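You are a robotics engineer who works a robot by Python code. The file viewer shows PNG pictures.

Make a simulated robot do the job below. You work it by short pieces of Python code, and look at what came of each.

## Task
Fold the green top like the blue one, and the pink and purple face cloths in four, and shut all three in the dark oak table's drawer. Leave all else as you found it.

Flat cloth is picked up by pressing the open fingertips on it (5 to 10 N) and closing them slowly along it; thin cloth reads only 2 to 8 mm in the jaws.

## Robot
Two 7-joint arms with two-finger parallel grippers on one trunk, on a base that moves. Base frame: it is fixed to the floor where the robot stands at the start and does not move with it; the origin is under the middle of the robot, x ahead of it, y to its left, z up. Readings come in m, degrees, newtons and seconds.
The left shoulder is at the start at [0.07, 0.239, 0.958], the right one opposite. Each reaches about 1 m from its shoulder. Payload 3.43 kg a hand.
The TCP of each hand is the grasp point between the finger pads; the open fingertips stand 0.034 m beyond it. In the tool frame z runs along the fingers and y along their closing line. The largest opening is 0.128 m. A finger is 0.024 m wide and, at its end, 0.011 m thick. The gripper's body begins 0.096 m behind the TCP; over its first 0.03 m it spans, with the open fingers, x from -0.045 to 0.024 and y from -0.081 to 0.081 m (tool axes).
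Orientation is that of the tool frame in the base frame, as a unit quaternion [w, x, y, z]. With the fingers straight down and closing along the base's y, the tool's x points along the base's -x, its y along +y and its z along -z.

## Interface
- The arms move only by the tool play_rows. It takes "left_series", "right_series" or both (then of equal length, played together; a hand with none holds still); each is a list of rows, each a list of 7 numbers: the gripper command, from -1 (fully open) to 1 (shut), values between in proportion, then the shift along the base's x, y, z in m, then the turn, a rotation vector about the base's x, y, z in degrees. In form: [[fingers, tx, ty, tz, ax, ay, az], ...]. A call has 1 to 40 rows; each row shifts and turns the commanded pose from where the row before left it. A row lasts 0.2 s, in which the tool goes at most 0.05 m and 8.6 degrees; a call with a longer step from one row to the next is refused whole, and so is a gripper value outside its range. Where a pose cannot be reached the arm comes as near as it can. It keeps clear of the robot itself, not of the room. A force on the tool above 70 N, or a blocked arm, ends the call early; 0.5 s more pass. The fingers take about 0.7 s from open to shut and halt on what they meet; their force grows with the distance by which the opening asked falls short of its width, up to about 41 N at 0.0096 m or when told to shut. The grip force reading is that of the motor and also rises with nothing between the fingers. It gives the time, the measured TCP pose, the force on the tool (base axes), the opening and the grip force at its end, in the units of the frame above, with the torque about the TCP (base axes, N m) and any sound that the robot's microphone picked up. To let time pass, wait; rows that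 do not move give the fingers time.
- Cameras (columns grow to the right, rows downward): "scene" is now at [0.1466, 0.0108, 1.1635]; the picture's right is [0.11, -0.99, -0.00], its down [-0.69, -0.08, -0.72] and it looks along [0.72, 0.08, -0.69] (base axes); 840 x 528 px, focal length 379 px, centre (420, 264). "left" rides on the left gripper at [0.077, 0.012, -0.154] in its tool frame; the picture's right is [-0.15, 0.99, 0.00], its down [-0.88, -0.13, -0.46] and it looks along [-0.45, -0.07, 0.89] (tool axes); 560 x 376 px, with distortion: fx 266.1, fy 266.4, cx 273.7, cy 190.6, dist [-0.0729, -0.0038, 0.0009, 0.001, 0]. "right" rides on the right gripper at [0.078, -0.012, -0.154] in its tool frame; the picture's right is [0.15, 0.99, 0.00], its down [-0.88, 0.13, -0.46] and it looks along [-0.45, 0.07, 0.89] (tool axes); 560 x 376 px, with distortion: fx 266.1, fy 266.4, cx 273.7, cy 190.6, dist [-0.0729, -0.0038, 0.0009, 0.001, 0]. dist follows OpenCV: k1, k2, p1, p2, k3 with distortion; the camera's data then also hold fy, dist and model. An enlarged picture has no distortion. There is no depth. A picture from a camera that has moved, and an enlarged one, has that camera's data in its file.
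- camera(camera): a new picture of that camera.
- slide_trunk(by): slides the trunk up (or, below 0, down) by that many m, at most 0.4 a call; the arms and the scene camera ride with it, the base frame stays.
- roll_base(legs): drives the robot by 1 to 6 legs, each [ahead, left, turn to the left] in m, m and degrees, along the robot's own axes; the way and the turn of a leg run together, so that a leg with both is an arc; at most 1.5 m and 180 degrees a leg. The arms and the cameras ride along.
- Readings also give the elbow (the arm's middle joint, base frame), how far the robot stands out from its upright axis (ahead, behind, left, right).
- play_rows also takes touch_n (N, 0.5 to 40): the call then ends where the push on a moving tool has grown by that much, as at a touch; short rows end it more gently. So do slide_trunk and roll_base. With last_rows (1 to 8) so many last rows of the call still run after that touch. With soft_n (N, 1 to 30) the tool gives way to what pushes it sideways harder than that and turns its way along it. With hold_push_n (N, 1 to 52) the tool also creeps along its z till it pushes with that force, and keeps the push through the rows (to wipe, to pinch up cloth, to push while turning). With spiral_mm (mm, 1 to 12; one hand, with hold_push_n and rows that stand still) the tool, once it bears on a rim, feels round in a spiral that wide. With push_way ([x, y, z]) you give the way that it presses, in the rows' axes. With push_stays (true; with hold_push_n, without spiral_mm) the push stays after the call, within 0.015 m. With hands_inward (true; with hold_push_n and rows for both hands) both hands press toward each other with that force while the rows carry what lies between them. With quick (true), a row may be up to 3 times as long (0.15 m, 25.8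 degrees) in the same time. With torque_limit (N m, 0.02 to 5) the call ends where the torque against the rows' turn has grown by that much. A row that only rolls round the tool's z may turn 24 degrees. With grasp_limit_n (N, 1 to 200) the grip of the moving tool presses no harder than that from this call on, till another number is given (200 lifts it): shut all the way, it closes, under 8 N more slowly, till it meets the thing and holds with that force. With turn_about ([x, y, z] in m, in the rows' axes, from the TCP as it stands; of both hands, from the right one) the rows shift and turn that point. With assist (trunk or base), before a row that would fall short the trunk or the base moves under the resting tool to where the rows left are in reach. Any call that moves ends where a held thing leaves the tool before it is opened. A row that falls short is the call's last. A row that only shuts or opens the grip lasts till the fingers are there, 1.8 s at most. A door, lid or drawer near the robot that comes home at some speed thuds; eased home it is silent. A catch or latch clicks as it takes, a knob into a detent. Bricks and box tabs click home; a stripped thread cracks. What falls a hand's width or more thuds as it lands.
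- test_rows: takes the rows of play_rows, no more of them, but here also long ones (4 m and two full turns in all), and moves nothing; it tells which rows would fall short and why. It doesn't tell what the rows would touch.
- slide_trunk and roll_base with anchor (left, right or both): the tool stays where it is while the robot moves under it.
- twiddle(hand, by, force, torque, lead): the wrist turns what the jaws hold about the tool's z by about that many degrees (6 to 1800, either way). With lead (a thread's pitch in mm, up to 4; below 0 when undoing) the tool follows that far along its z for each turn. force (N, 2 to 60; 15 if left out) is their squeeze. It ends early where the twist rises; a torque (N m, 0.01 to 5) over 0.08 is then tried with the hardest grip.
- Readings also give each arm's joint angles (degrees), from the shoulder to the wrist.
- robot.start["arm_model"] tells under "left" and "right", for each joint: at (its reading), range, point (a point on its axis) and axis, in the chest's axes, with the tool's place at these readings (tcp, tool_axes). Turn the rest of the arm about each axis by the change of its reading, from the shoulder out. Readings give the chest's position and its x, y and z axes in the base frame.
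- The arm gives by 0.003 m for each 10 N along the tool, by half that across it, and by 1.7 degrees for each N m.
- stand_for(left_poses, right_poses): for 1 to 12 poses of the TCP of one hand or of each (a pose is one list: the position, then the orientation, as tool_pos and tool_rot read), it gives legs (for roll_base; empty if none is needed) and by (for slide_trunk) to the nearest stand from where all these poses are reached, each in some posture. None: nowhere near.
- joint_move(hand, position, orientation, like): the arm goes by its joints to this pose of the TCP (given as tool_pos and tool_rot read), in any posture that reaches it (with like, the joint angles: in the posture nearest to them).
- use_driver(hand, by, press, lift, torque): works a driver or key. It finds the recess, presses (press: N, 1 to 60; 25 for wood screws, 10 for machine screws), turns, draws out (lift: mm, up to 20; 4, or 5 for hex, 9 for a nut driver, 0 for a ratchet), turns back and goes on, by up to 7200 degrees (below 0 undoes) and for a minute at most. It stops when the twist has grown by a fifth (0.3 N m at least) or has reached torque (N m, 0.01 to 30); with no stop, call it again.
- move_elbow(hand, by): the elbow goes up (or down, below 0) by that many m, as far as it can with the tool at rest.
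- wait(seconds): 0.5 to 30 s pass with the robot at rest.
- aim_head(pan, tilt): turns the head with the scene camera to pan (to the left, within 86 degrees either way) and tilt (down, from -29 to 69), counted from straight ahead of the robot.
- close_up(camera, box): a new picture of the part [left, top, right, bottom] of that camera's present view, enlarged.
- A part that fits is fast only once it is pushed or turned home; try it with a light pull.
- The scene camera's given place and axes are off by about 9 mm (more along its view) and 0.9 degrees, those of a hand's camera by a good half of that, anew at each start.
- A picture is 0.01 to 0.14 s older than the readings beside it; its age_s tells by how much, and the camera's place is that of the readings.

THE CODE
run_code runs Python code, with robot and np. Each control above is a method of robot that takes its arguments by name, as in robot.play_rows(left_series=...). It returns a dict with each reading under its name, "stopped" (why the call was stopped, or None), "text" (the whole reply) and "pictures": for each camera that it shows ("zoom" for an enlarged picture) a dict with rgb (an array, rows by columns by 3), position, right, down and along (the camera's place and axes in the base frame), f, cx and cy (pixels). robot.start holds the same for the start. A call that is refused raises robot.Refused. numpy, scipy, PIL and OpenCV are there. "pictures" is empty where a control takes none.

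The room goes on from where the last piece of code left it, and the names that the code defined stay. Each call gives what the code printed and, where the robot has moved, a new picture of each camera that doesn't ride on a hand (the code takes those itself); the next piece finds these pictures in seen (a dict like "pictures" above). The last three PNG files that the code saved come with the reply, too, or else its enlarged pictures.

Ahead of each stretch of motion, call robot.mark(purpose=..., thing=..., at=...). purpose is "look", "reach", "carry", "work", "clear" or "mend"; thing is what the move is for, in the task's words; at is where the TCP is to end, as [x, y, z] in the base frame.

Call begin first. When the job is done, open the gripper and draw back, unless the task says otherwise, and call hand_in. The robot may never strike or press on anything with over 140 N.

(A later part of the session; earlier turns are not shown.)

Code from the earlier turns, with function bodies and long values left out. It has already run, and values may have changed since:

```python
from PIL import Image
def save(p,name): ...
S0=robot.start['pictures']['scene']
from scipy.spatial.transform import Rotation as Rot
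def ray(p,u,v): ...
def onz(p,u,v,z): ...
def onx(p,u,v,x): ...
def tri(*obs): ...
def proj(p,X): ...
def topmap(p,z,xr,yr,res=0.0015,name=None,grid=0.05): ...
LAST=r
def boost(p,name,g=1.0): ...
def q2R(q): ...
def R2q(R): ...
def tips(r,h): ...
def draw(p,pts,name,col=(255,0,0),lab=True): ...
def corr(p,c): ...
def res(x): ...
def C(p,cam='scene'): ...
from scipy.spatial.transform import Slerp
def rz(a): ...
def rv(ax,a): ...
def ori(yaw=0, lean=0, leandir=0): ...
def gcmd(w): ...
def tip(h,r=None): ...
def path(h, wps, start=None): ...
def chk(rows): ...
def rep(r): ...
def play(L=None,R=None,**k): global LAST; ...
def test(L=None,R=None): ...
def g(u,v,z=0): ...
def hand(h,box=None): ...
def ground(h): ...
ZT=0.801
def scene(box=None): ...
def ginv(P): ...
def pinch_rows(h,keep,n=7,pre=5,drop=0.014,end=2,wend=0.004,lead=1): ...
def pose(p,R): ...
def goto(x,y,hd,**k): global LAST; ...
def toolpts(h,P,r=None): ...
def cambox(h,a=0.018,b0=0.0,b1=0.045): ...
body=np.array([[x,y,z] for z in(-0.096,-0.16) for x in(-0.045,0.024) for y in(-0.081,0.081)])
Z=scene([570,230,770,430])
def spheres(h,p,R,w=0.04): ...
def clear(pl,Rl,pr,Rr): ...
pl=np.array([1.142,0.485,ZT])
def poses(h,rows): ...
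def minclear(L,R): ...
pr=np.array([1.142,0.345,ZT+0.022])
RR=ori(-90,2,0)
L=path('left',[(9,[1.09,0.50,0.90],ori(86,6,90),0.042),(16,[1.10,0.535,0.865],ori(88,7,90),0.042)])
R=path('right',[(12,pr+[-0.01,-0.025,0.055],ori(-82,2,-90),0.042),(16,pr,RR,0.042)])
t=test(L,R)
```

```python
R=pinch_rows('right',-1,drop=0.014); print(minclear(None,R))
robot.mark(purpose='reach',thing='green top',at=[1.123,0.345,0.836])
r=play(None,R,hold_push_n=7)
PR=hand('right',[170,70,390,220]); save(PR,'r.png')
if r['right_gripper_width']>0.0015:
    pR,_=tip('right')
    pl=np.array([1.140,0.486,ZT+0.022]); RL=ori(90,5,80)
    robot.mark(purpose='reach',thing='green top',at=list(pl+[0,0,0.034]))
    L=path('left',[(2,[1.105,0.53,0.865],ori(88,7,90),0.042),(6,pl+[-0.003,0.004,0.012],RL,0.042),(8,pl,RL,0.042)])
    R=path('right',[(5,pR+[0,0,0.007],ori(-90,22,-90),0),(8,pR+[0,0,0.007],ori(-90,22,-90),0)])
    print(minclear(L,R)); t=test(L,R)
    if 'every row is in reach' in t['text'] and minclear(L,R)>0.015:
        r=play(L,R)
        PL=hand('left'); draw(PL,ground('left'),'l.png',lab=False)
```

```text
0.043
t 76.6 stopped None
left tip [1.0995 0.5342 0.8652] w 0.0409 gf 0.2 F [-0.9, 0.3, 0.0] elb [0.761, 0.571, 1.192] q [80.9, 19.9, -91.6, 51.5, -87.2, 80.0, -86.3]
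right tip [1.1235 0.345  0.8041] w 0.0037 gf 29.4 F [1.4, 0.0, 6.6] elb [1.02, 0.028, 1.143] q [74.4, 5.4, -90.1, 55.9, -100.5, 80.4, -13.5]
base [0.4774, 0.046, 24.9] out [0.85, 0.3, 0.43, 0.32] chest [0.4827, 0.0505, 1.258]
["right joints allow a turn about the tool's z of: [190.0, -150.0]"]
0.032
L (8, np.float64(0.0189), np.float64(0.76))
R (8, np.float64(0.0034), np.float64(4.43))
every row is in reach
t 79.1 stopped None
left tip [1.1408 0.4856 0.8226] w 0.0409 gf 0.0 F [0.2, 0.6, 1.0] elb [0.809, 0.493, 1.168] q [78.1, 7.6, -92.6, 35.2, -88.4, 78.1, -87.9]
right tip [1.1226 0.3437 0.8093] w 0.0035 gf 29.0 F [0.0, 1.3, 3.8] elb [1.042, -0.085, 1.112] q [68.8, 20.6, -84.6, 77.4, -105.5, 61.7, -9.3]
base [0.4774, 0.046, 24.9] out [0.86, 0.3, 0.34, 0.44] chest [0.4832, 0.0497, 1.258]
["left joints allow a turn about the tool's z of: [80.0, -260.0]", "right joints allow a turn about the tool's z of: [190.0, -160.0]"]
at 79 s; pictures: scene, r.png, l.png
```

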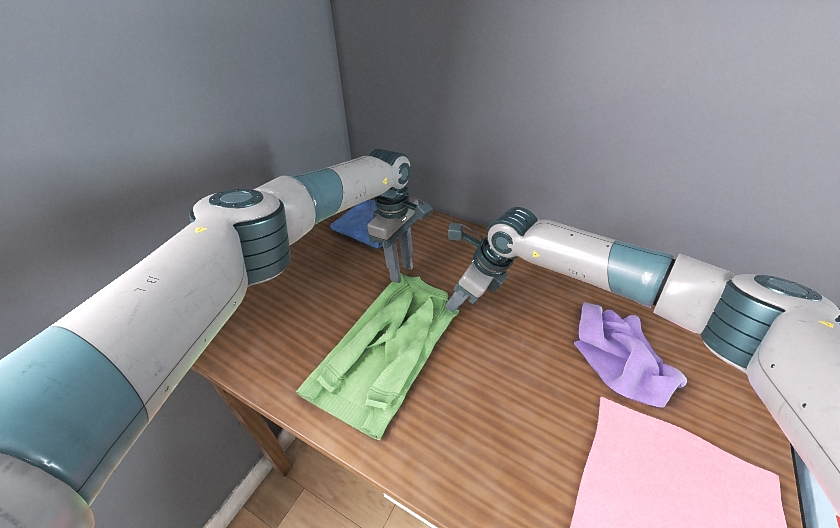

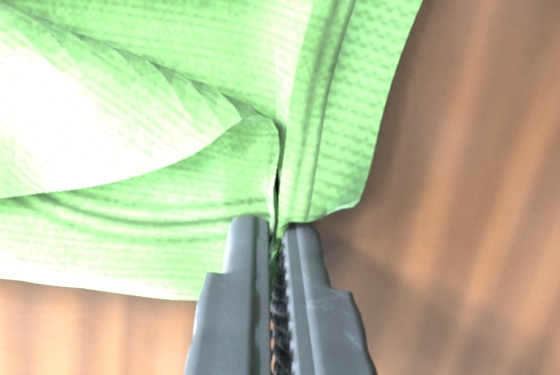

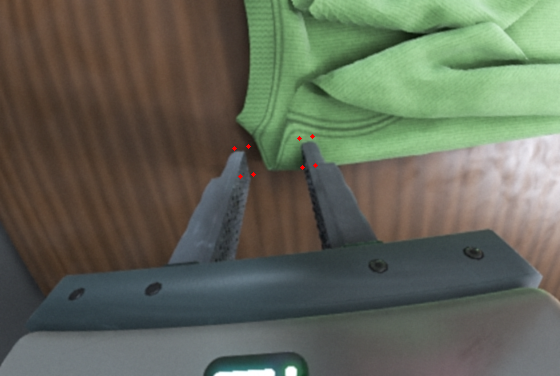

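```python
PR=hand('right',[200,90,360,200]); a=np.asarray(PR['rgb']).astype(float)/255; Image.fromarray((a**2*255).astype(np.uint8)).save('r.png')
Z=scene([410,270,490,335]); save(Z,'s.png')
PL=hand('left',[200,0,400,130]); save(PL,'l.png')
```

```text
at 79 s; pictures: r.png, s.png, l.png
```

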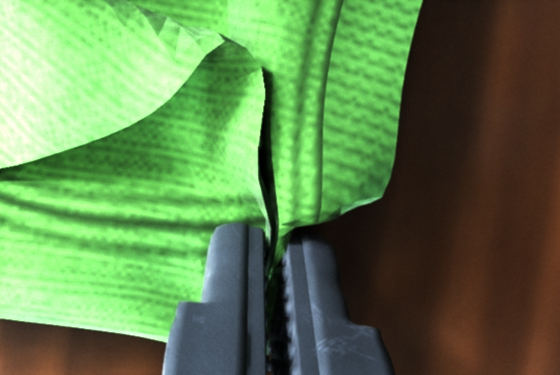

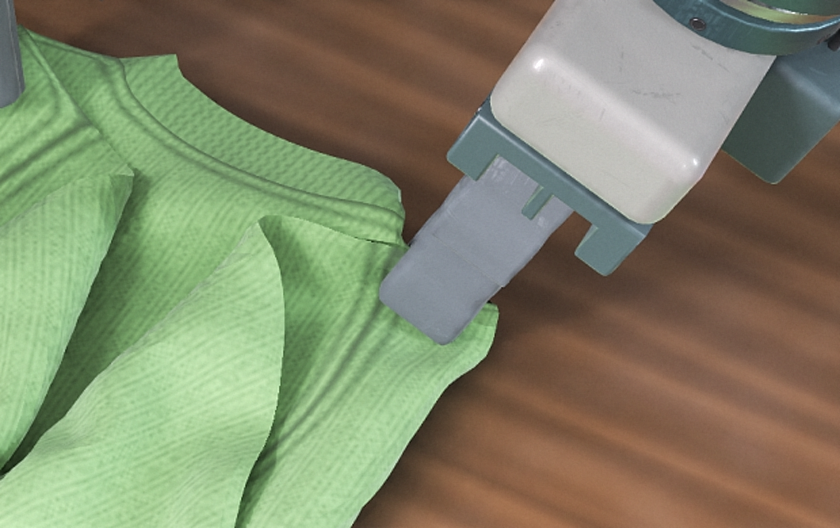

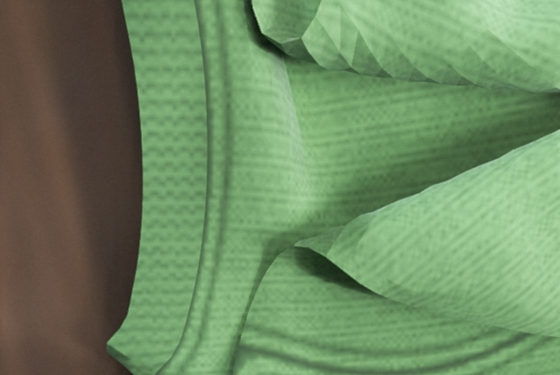

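```python
L=pinch_rows('left',1,drop=0.014); print(minclear(L,None))
robot.mark(purpose='reach',thing='green top',at=[1.122,0.483,0.836])
r=play(L,None,hold_push_n=7)
PL=hand('left',[170,70,390,220]); save(PL,'l.png')
S=scene([280,230,520,450]); topmap(S,0.805,(0.75,1.22),(0.26,0.56),res=0.0006,name='m.png');
```

```text
0.031
t 82.5 stopped None
left tip [1.1221 0.4847 0.8044] w 0.0035 gf 35.9 F [1.6, 0.1, 7.4] elb [0.793, 0.516, 1.158] q [76.7, 11.2, -93.3, 42.5, -89.4, 76.4, -84.1]
right tip [1.1225 0.3436 0.8095] w 0.0035 gf 28.6 F [-0.1, 1.1, 3.4] elb [1.042, -0.085, 1.112] q [68.7, 20.5, -84.6, 77.2, -105.4, 61.7, -9.4]
base [0.4774, 0.046, 24.9] out [0.85, 0.3, 0.36, 0.44] chest [0.4824, 0.0491, 1.2581]
["left joints allow a turn about the tool's z of: [80.0, -250.0]"]
at 83 s; pictures: scene, l.png, m.png
```

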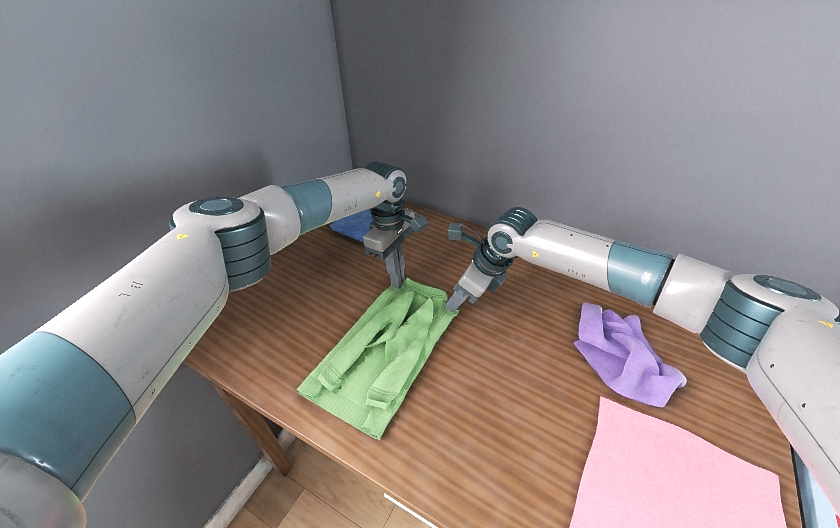

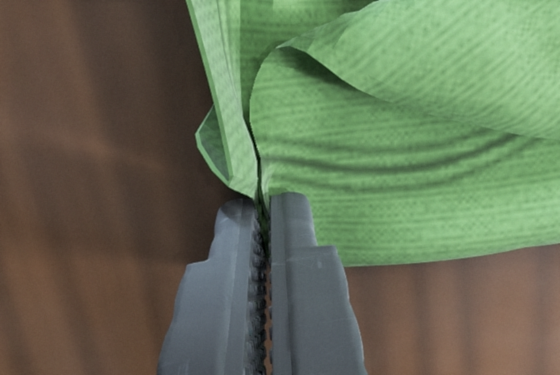

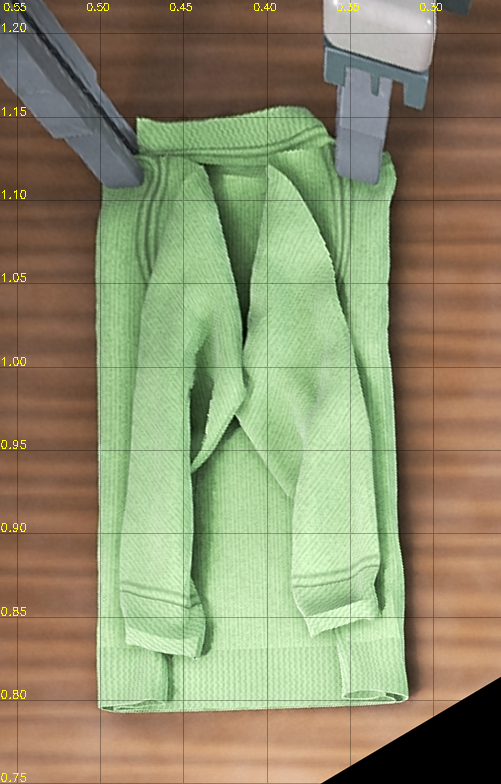

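```python
def foldpath(h,y0,y1,Rb0,Rb1,N=26,xc=0.9825,rad=0.1395,zend=0.032,phi=36):
    w=[]; sl=Slerp([0,1],Rot.from_matrix([Rb0,Rb1]))
    for i in range(1,N+1):
        s=i/N; s=0.5*s+0.5*(3*s*s-2*s**3); th=np.pi*s
        z=ZT+0.006*(1-s)+zend*s+0.122*np.sin(th)
        w.append((i,[xc+rad*np.cos(th),y0+(y1-y0)*s,z],rv([0,1,0],-phi*s)@sl(s).as_matrix(),0))
    return path(h,w)
L=foldpath('left',0.4847,0.480,tip('left')[1],ori(90,7,90)); R=foldpath('right',0.3436,0.3385,tip('right')[1],ori(-90,20,-90))
print(minclear(L,R)); t=test(L,R)
robot.mark(purpose='work',thing='green top',at=[0.823,0.48,0.86])
if 'every row is in reach' in t['text'] and minclear(L,R)>0.015:
    r=play(L,R)
    PL=hand('left'); PR=hand('right'); save(PL,'l.png'); save(PR,'r.png')
```

```text
0.03
L (26, np.float64(0.0221), np.float64(1.77))
R (26, np.float64(0.022), np.float64(1.74))
every row is in reach
t 87.2 stopped stopped in row 22 (left hand): the arm was blocked; the commanded pose is now the measured one
left tip [0.8707 0.4799 0.8977] w 0.0035 gf 35.0 F [-0.1, 0.6, -0.9] elb [0.479, 0.717, 1.194] q [74.1, 62.7, -93.2, 130.1, -123.7, 57.0, -41.6]
right tip [0.871  0.3393 0.899 ] w 0.0035 gf 28.4 F [-0.2, 0.8, -0.6] elb [1.017, 0.041, 1.15] q [76.4, 3.6, -102.4, 124.8, -141.5, 98.9, 51.2]
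base [0.4774, 0.0458, 24.9] out [0.57, 0.3, 0.67, 0.32] chest [0.481, 0.0481, 1.2575]
["left joints allow a turn about the tool's z of: [160.0, -260.0]", "right joints allow a turn about the tool's z of: [150.0, -170.0]", 'the left forearm leant on something, up to 22 N', 'stops so far: 1', 'stopped in row 22 (left hand): the arm was blocked; the commanded pose is now the measured one']
at 87 s; pictures: scene, l.png, r.png
```

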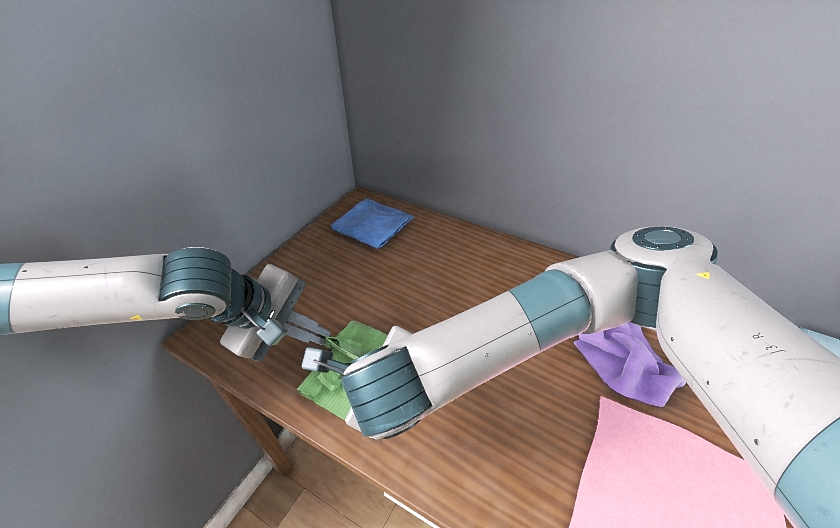

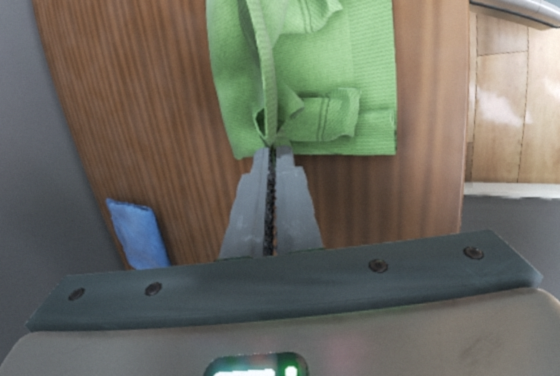

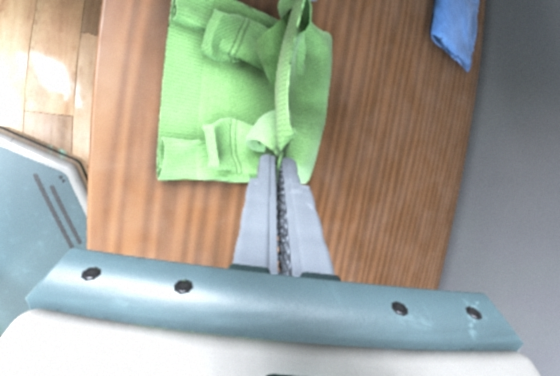

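```python
robot.mark(purpose='mend',thing='green top',at=list(LAST['left_tool_pos']))
r=robot.move_elbow(hand='left',by=0.16); LAST=r; rep(r)
```

```text
t 88.1 stopped stopped (left hand): the arm was blocked (forearm on something outside); the commanded pose is now the measured one
left tip [0.8703 0.48   0.8975] w 0.0035 gf 34.7 F [0.0, 0.7, -0.8] elb [0.481, 0.717, 1.197] q [74.9, 62.7, -94.4, 130.1, -123.9, 56.6, -41.2]
right tip [0.8711 0.3395 0.8997] w 0.0035 gf 28.3 F [-0.4, 0.9, -1.1] elb [1.017, 0.041, 1.149] q [76.3, 3.6, -102.4, 124.8, -141.7, 99.0, 51.1]
base [0.4774, 0.0461, 24.9] out [0.57, 0.3, 0.68, 0.32] chest [0.4803, 0.0481, 1.2578]
['left hand out of reach, approached as far as the arm can: row 1', 'the left forearm leant on something, up to 54 N', 'stops so far: 2', 'stopped (left hand): the arm was blocked (forearm on something outside); the commanded pose is now the measured one']
at 88 s; pictures: scene
```

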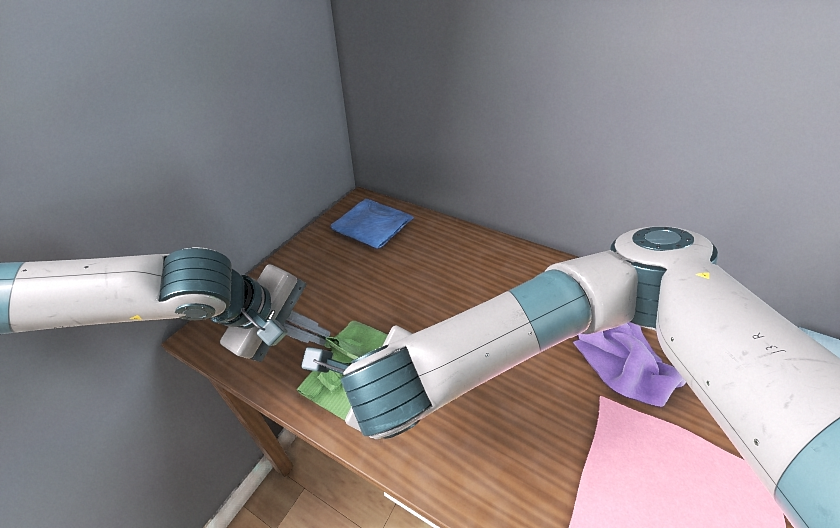

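```python
print(onz(C(S0),521,392,0))
robot.mark(purpose='mend',thing='green top',at=list(LAST['left_tool_pos']))
r=goto(0.435,-0.03,24.9,anchor='both')
PL=hand('left'); PR=hand('right'); save(PL,'l.png'); save(PR,'r.png')
```

```text
[ 0.7926 -0.2578  0.    ]
t 90.6 stopped None
left tip [0.8692 0.4807 0.896 ] w 0.0035 gf 35.1 F [-0.2, 0.8, -0.8] elb [0.436, 0.641, 1.205] q [76.8, 63.1, -93.2, 116.1, -111.7, 51.6, -58.1]
right tip [0.8703 0.3405 0.8982] w 0.0035 gf 27.9 F [-0.2, 0.7, -0.3] elb [0.965, -0.014, 1.16] q [77.6, 0.4, -99.8, 109.6, -139.6, 90.3, 42.2]
base [0.4363, -0.0295, 24.9] out [0.63, 0.3, 0.68, 0.3] chest [0.4382, -0.0253, 1.2575]
['the left forearm leant on something, up to 13 N', 'stops so far: 2']
at 91 s; pictures: scene, l.png, r.png
```

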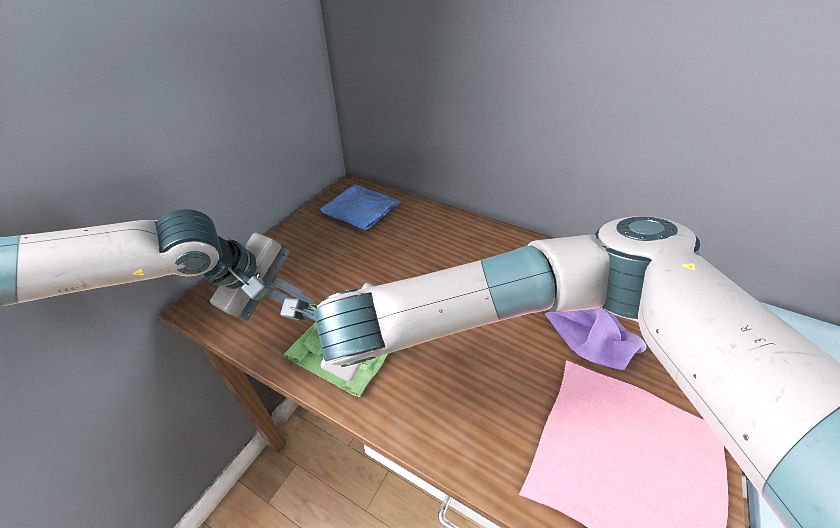

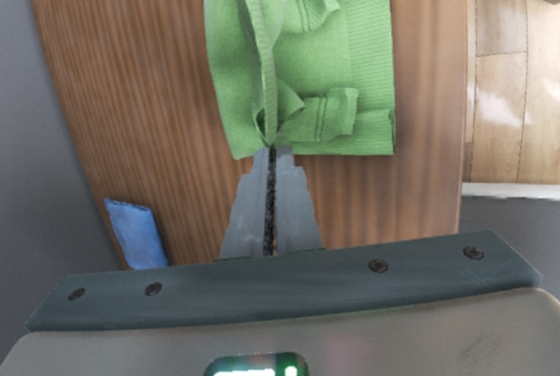

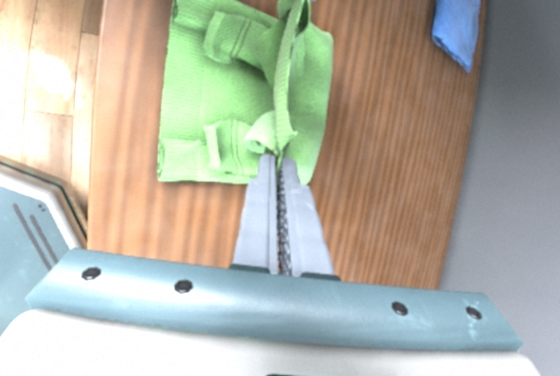

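```python
hl=onz(PL,394,153,0.806); hr=onz(PR,159,180,0.806); print(hl,hr)
def RLf(phi): return rv([0,1,0],-phi)@ori(90,7,90)
def RRf(phi): return rv([0,1,0],-phi)@ori(-90,20,-90)
L=path('left',[(3,[0.851,0.480,0.866],RLf(33),0),(7,[0.843,0.480,0.833],RLf(38),0)])
R=path('right',[(3,[0.854,0.339,0.868],RRf(33),0),(7,[0.846,0.339,0.835],RRf(38),0)])
print(minclear(L,R)); t=test(L,R)
robot.mark(purpose='work',thing='green top',at=[0.823,0.48,0.86])
if 'every row is in reach' in t['text'] and minclear(L,R)>0.015:
    r=play(L,R)
    PL=hand('left'); PR=hand('right'); save(PL,'l.png'); save(PR,'r.png')
```

```text
[0.7961 0.4971 0.806 ] [0.803  0.3143 0.806 ]
0.03
L (7, np.float64(0.0138), np.float64(1.62))
R (7, np.float64(0.0133), np.float64(1.5))
every row is in reach
t 93.4 stopped None
left tip [0.8444 0.4796 0.8338] w 0.0033 gf 35.3 F [0.6, 1.1, -1.4] elb [0.388, 0.637, 1.169] q [63.1, 67.6, -92.7, 118.1, -133.0, 35.5, -50.6]
right tip [0.8459 0.338  0.8356] w 0.0035 gf 27.9 F [-0.1, 1.3, -0.4] elb [0.93, 0.023, 1.125] q [73.3, -6.2, -111.1, 106.2, -150.5, 94.9, 49.3]
base [0.4364, -0.0294, 24.9] out [0.6, 0.3, 0.7, 0.3] chest [0.4372, -0.0256, 1.2577]
["left joints allow a turn about the tool's z of: [160.0, -310.0]", "right joints allow a turn about the tool's z of: [140.0, -250.0]", 'stops so far: 2']
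at 93 s; pictures: scene, l.png, r.png
```

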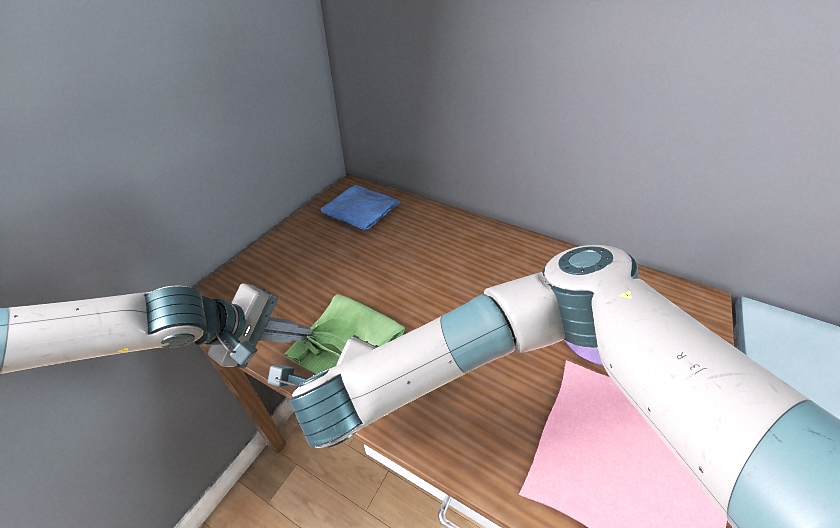

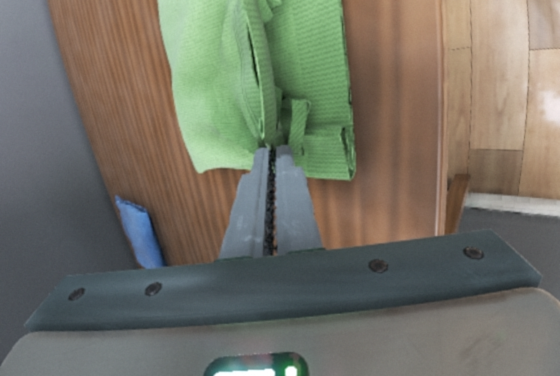

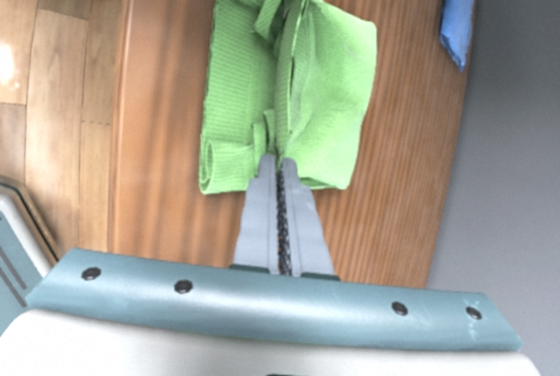

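```python
L=path('left',[(3,[0.839,0.480,0.830],RLf(47),0),(6,[0.830,0.480,0.831],RLf(47),0.013),(10,[0.795,0.480,0.834],RLf(42),0.016),(15,[0.79,0.47,0.91],RLf(22),0.03)])
R=path('right',[(3,[0.842,0.338,0.832],RRf(46),0),(6,[0.833,0.338,0.833],RRf(46),0.013),(10,[0.798,0.335,0.836],RRf(40),0.016),(15,[0.80,0.30,0.91],RRf(22),0.03)])
print(minclear(L,R)); t=test(L,R)
robot.mark(purpose='clear',thing='green top',at=[0.78,0.47,0.94])
if 'every row is in reach' in t['text'] and minclear(L,R)>0.015:
    r=play(L,R)
    PL=hand('left'); PR=hand('right'); save(PL,'l.png'); save(PR,'r.png')
```

```text
0.03
L (15, np.float64(0.0238), np.float64(4.0))
R (15, np.float64(0.0251), np.float64(3.6))
every row is in reach
t 97.5 stopped None
left tip [0.7898 0.4697 0.9097] w 0.0301 gf 0.1 F [0.6, 1.0, -0.4] elb [0.387, 0.644, 1.215] q [76.3, 69.9, -90.6, 125.6, -108.1, 59.6, -57.5]
right tip [0.8004 0.3003 0.9096] w 0.0306 gf 0.0 F [-0.1, 1.1, 0.0] elb [0.964, -0.009, 1.167] q [78.5, -0.2, -99.5, 119.9, -134.0, 94.1, 52.2]
base [0.4364, -0.0294, 24.9] out [0.57, 0.3, 0.7, 0.3] chest [0.4374, -0.0259, 1.2574]
["left joints allow a turn about the tool's z of: [110.0, -230.0]", "right joints allow a turn about the tool's z of: [150.0, -180.0]", 'stops so far: 2']
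at 98 s; pictures: scene, l.png, r.png
```

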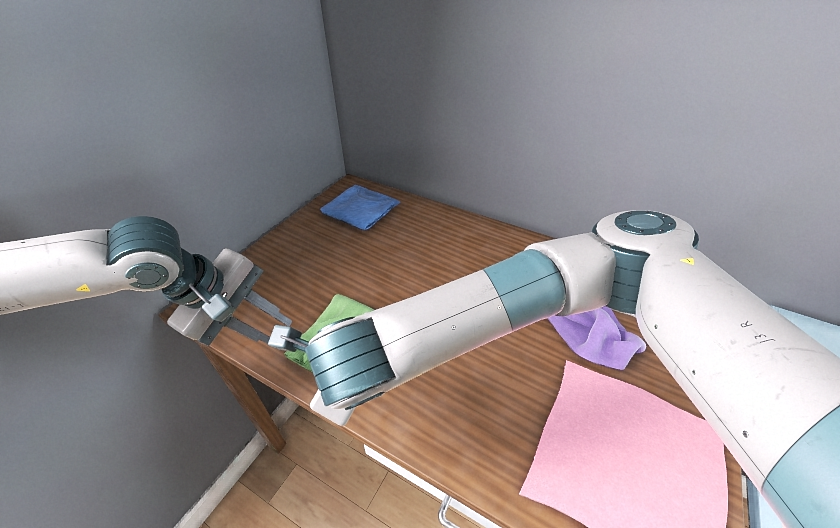

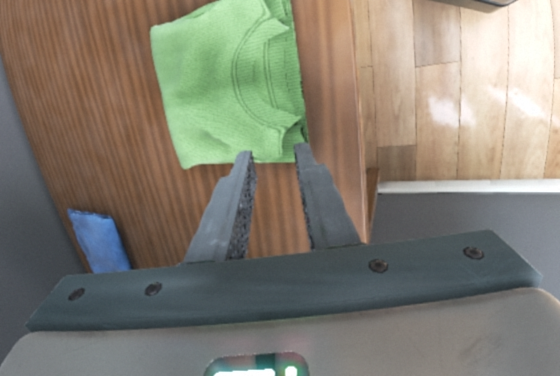

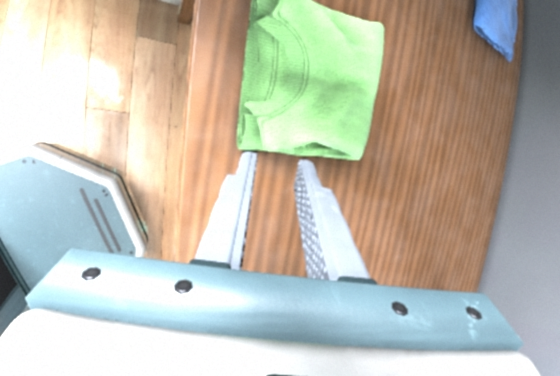

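```python
robot.mark(purpose='reach',thing='pink face cloth',at=[1.06,-0.01,0.86])
r=goto(0.36,-0.10,2.0)
S=scene([0,230,840,528])
PL=hand('left'); PR=hand('right'); save(PL,'l.png'); save(PR,'r.png')
topmap(C(seen['scene']) if False else scene(),0.805,(0.72,1.40),(-0.32,0.56),res=0.001,name='m.png');
```

```text
t 99.6 stopped None
left tip [0.8825 0.2151 0.9101] w 0.0301 gf 0.1 F [0.8, 1.5, -1.3] elb [0.582, 0.535, 1.215] q [76.3, 69.8, -90.6, 125.6, -108.2, 59.7, -57.4]
right tip [0.8249 0.0555 0.9099] w 0.0306 gf 0.0 F [0.3, 0.8, -0.2] elb [0.853, -0.293, 1.1669] q [78.6, -0.2, -99.5, 120.0, -134.0, 94.1, 52.2]
base [0.3598, -0.1022, 1.6] out [0.57, 0.3, 0.7, 0.3] chest [0.3623, -0.1, 1.2574]
['stops so far: 2']
at 100 s; pictures: scene, l.png, r.png, m.png
```

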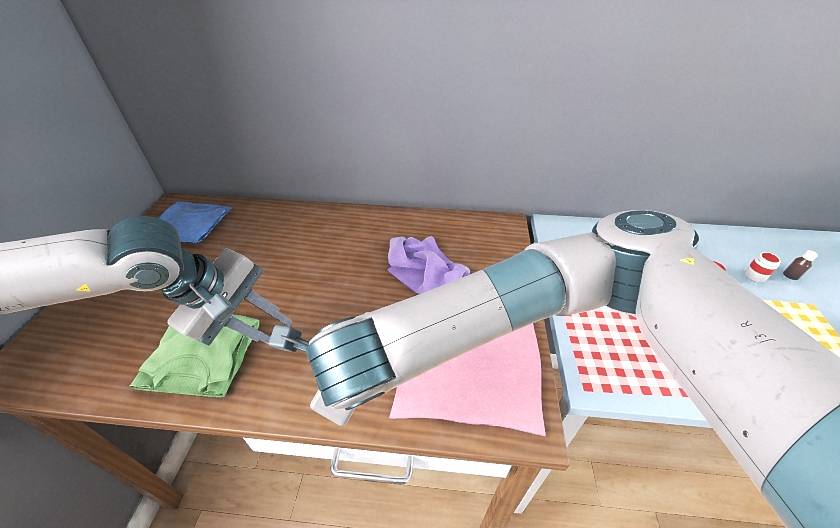

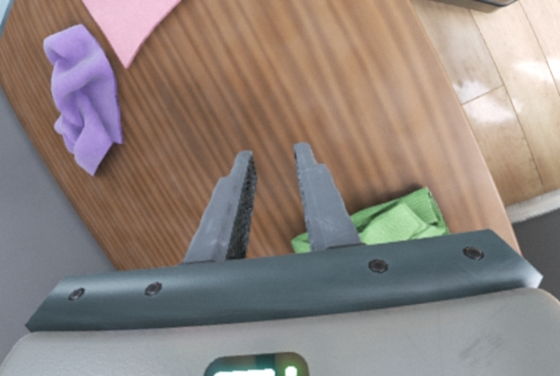

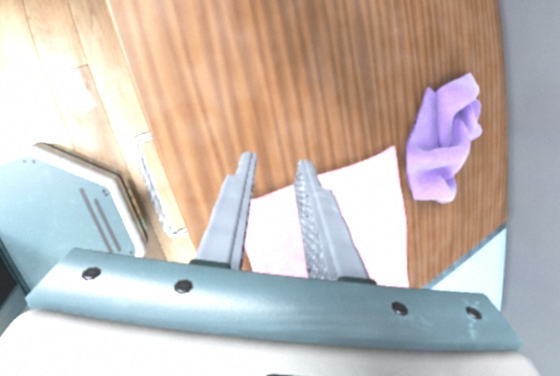

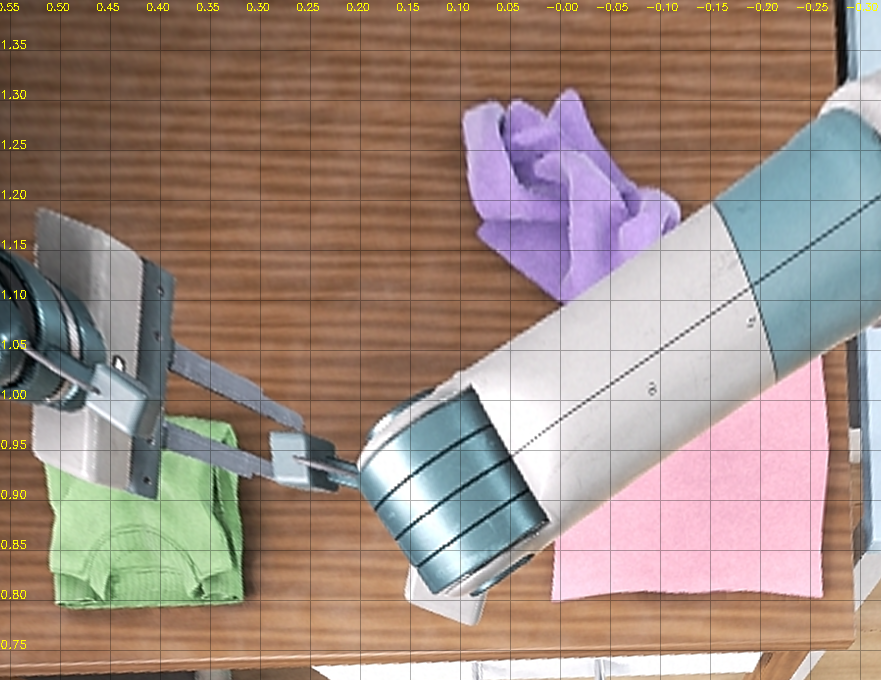

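```python
Z=scene([110,310,280,410]); save(Z,'g.png')
pl=np.array([1.0645,-0.008,ZT+0.022]); pr=np.array([1.0655,-0.244,ZT+0.022]); RL=ori(90,3,30); RR=ori(-90,3,-30)
robot.mark(purpose='reach',thing='pink face cloth',at=list(pl+[0,0,0.034]))
L=path('left',[(10,pl+[-0.015,0.03,0.06],ori(88,4,110),0.039),(14,pl,RL,0.039)])
R=path('right',[(10,pr+[-0.015,0.005,0.06],ori(-92,5,-100),0.039),(14,pr,RR,0.039)])
print(minclear(L,R)); t=test(L,R)
if 'every row is in reach' in t['text'] and minclear(L,R)>0.015:
    r=play(L,R)
    PL=hand('left');PR=hand('right')
    draw(PL,ground('left'),'l.png',lab=False); draw(PR,ground('right'),'r.png',lab=False)
```

```text
0.037
L (14, np.float64(0.038), np.float64(2.99))
R (14, np.float64(0.0604), np.float64(3.19))
every row is in reach
Traceback (most recent call last):
  File "code48", line 9, in <module>
    r=play(L,R)
  File "code13", line 39, in play
    r=robot.play_rows(**a,**k); LAST=r
Refused: row 1 steps farther than a row can; nothing moved
at 100 s; pictures: scene, g.png
```

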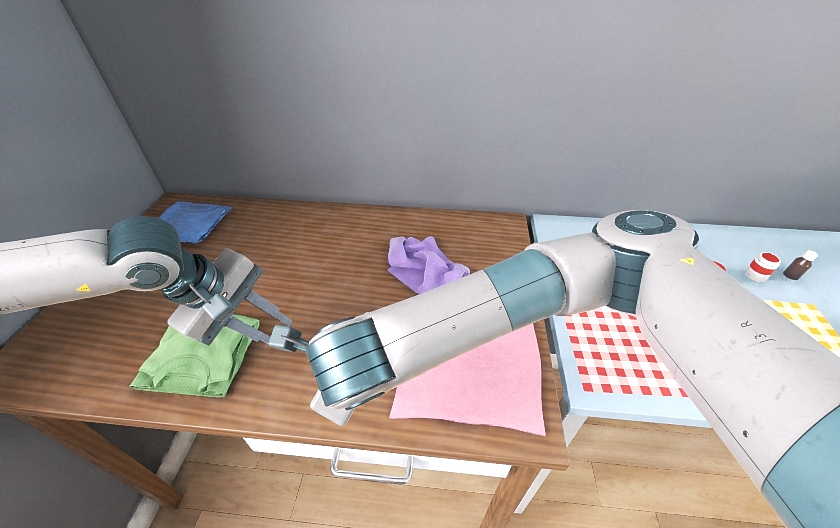

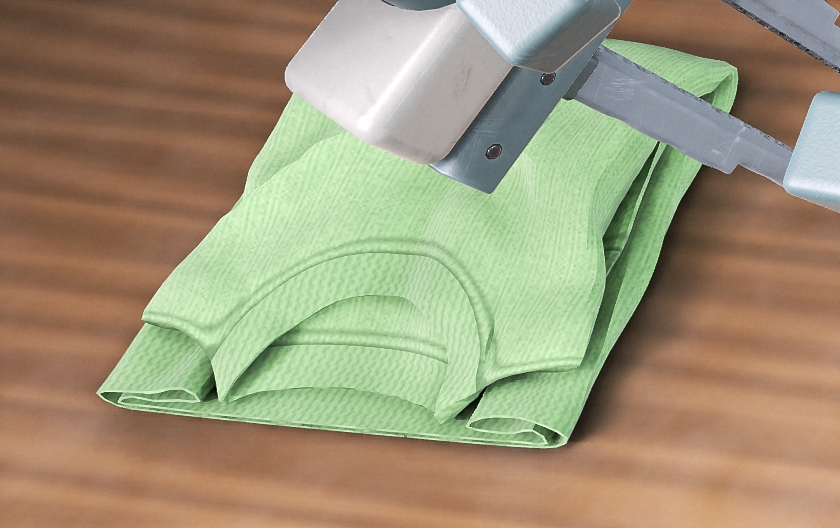

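```python
robot.mark(purpose='reach',thing='pink face cloth',at=list(pl+[0,0,0.034]))
L=path('left',[(13,pl+[-0.015,0.03,0.06],ori(88,4,110),0.039),(17,pl,RL,0.039)])
R=path('right',[(13,pr+[-0.015,0.015,0.06],ori(-92,5,-100),0.039),(17,pr,RR,0.039)])
print(minclear(L,R)); t=test(L,R)
if 'every row is in reach' in t['text'] and minclear(L,R)>0.015:
    r=play(L,R)
    PL=hand('left');PR=hand('right')
    draw(PL,ground('left'),'l.png',lab=False); draw(PR,ground('right'),'r.png',lab=False)
```

```text
0.037
L (17, np.float64(0.0287), np.float64(2.3))
R (17, np.float64(0.0448), np.float64(2.46))
every row is in reach
t 104.3 stopped None
left tip [ 1.0646 -0.0079  0.8228] w 0.0392 gf 0.1 F [0.6, 0.5, 0.6] elb [0.83, 0.228, 1.162] q [77.0, 14.5, -92.2, 64.3, -96.4, 80.0, -41.2]
right tip [ 1.066  -0.2436  0.823 ] w 0.0396 gf 0.1 F [-0.2, -0.3, 0.1] elb [0.837, -0.476, 1.186] q [80.5, 24.6, -99.0, 71.1, -91.4, 75.4, -41.4]
base [0.3598, -0.1022, 1.6] out [0.78, 0.3, 0.39, 0.47] chest [0.3649, -0.1023, 1.2574]
["left joints allow a turn about the tool's z of: [130.0, -210.0]", "right joints allow a turn about the tool's z of: [210.0, -130.0]", 'stops so far: 2']
at 104 s; pictures: scene, l.png, r.png
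```

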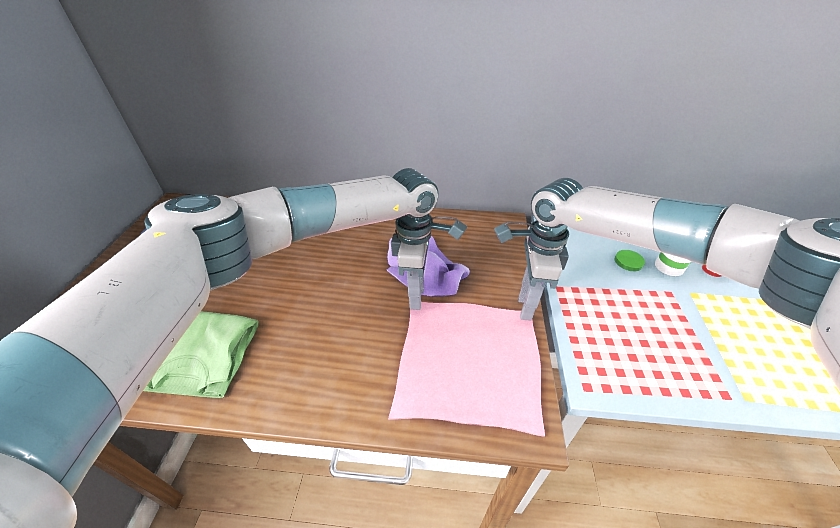

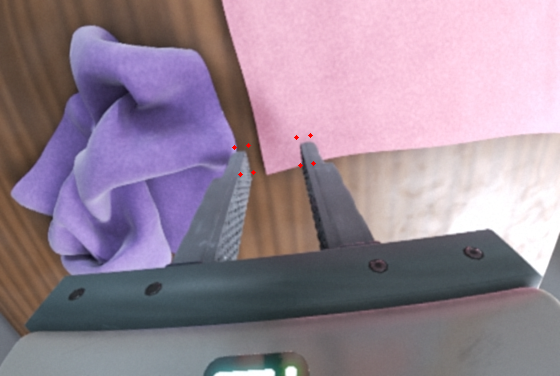

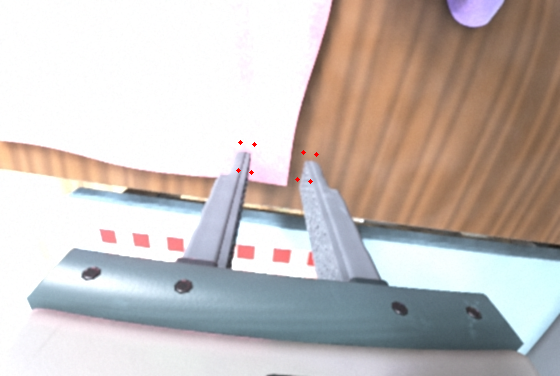

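```python
L=pinch_rows('left',1,drop=0.013); R=pinch_rows('right',-1,drop=0.013)
L[0][1]=-0.003; L[0][2]=-0.003
robot.mark(purpose='reach',thing='pink face cloth',at=[1.045,-0.01,0.836])
r=play(L,R,hold_push_n=7)
PL=hand('left',[170,70,390,220]); save(PL,'l.png')
PR=hand('right',[170,70,390,220]); a=np.asarray(PR['rgb']).astype(float)/255; Image.fromarray((a**2*255).astype(np.uint8)).save('r.png')
S=scene([360,260,600,450]); topmap(S,0.805,(0.75,1.15),(-0.32,0.1),res=0.0007,name='m.png');
```

```text
t 112.3 stopped None
left tip [ 1.044  -0.0114  0.8028] w 0.0073 gf 7.7 F [1.2, 1.2, 6.4] elb [0.825, 0.236, 1.149] q [75.3, 15.6, -93.0, 68.0, -97.7, 78.6, -38.4]
right tip [ 1.0492 -0.2426  0.803 ] w 0.007 gf 6.4 F [1.6, 0.3, 7.0] elb [0.832, -0.483, 1.175] q [78.8, 25.6, -99.6, 73.8, -92.9, 73.7, -39.2]
base [0.3598, -0.1022, 1.6] out [0.76, 0.3, 0.4, 0.48] chest [0.3635, -0.1022, 1.2575]
["left joints allow a turn about the tool's z of: [130.0, -210.0]", "right joints allow a turn about the tool's z of: [210.0, -130.0]", 'stops so far: 2']
at 112 s; pictures: scene, l.png, r.png, m.png
```

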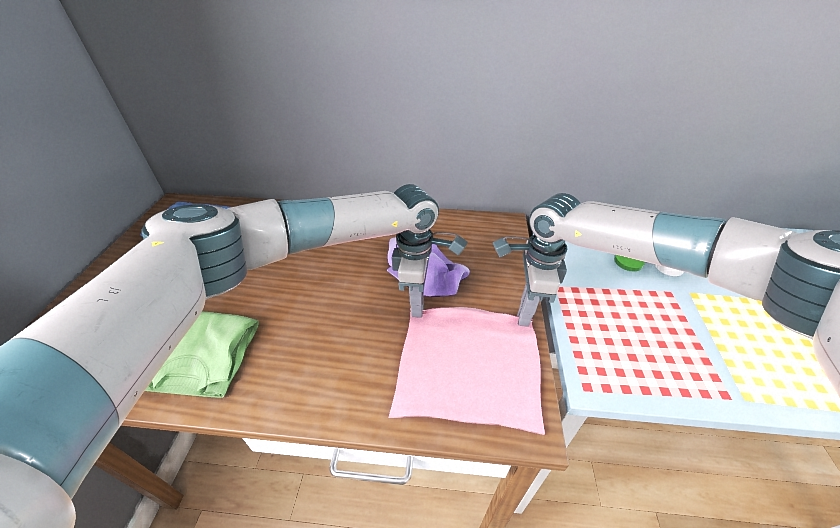

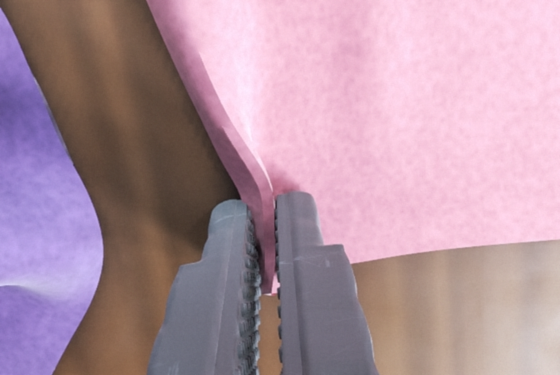

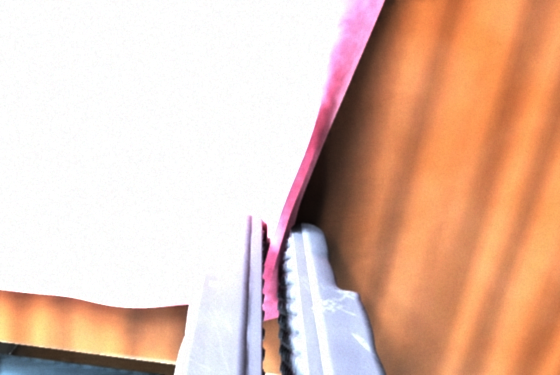

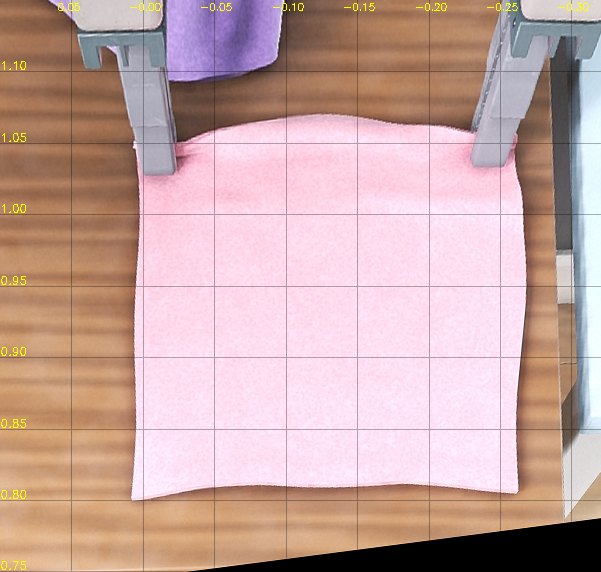

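```python
def arcfold(h,end,Rend,N=20,hgt=None,z0=0.003):
    p0,R0_=tip(h); end=np.array(end,float); d=end-p0; rad=np.linalg.norm(d[:2])/2; hgt=hgt or rad*0.88
    sl=Slerp([0,1],Rot.from_matrix([R0_,Rend])); w=[]
    for i in range(1,N+1):
        s=i/N; s=0.5*s+0.5*(3*s*s-2*s**3); th=np.pi*s
        p=p0+d*(1-np.cos(th))/2; p[2]=(p0[2]+z0)*(1-s)+end[2]*s+hgt*np.sin(th)
        w.append((i,p,sl(s).as_matrix(),0))
    return path(h,w)
def RLp(phi): return rv([0,1,0],-phi)@ori(90,3,90)
def RRp(phi): return rv([0,1,0],-phi)@ori(-90,3,-90)
L=arcfold('left',[0.829,-0.0115,ZT+0.022],RLp(48)); R=arcfold('right',[0.834,-0.2426,ZT+0.022],RRp(48))
print(minclear(L,R)); t=test(L,R)
robot.mark(purpose='work',thing='pink face cloth',at=[0.804,-0.012,0.846])
if 'every row is in reach' in t['text'] and minclear(L,R)>0.015:
    r=play(L,R)
    PL=hand('left'); PR=hand('right'); save(PL,'l.png'); save(PR,'r.png')
    S=scene([360,300,600,470]); save(S,'s.png')
```

```text
0.033
L (20, np.float64(0.0228), np.float64(3.16))
R (20, np.float64(0.0228), np.float64(3.16))
left hand would fall short: row 20 (row 20: joint 3, 5 at its end (1 is at the shoulder); short by 0.007 m and 1.0 degrees; another posture of the arm reaches the last pose; with assist the robot looks for a place from which the rows are in reach)
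right hand would fall short: row 17, 18, 19, 20 (row 17: joint 3, 4, 5 at its end (1 is at the shoulder); short by 0.009 m and 2.0 degrees; another posture of the arm reaches the last pose; with assist the robot looks for a place from which the rows are in reach)
at 112 s; pictures: scene
```

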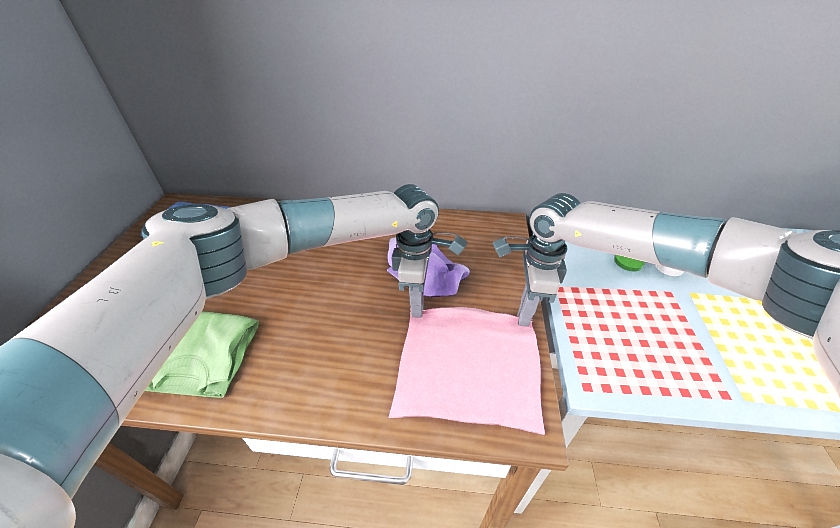

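```python
for phi in (40,36,32,28):
    L=arcfold('left',[0.829,-0.0115,ZT+0.02],RLp(phi)); R=arcfold('right',[0.834,-0.2426,ZT+0.02],RRp(phi))
    t=robot.test_rows(left_series=L,right_series=R); print(phi,t['text'][:100])
    if 'every row is in reach' in t['text']: break
phi-=3
L=arcfold('left',[0.829,-0.0115,ZT+0.02],RLp(phi)); R=arcfold('right',[0.834,-0.2426,ZT+0.02],RRp(phi)); t=test(L,R)
robot.mark(purpose='work',thing='pink face cloth',at=[0.81,-0.012,0.85])
if 'every row is in reach' in t['text'] and minclear(L,R)>0.015:
    r=play(L,R)
    PL=hand('left'); PR=hand('right'); save(PL,'l.png'); save(PR,'r.png')
    S=scene([360,300,600,470]); save(S,'s.png')
```

```text
40 right hand would fall short: row 19, 20 (row 19: joint 4, 5 at its end (1 is at the shoulder); short
36 every row is in reach
L (20, np.float64(0.0223), np.float64(2.23))
R (20, np.float64(0.0224), np.float64(2.22))
every row is in reach
t 117.1 stopped None
left tip [ 0.8281 -0.0117  0.8174] w 0.0037 gf 40.9 F [0.7, -0.3, -1.6] elb [0.773, 0.323, 1.094] q [66.9, 27.7, -109.4, 135.4, -157.9, 94.4, 20.1]
right tip [ 0.8328 -0.2424  0.8177] w 0.0037 gf 41.0 F [0.2, 1.1, -0.3] elb [0.768, -0.574, 1.119] q [69.0, 38.7, -113.5, 139.7, -161.3, 90.2, 21.4]
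base [0.3598, -0.1022, 1.6] out [0.52, 0.3, 0.49, 0.56] chest [0.3627, -0.1024, 1.2575]
["left joints allow a turn about the tool's z of: [230.0, -170.0]", "right joints allow a turn about the tool's z of: [170.0, -220.0]", 'stops so far: 2']
at 117 s; pictures: scene, l.png, r.png, s.png
```

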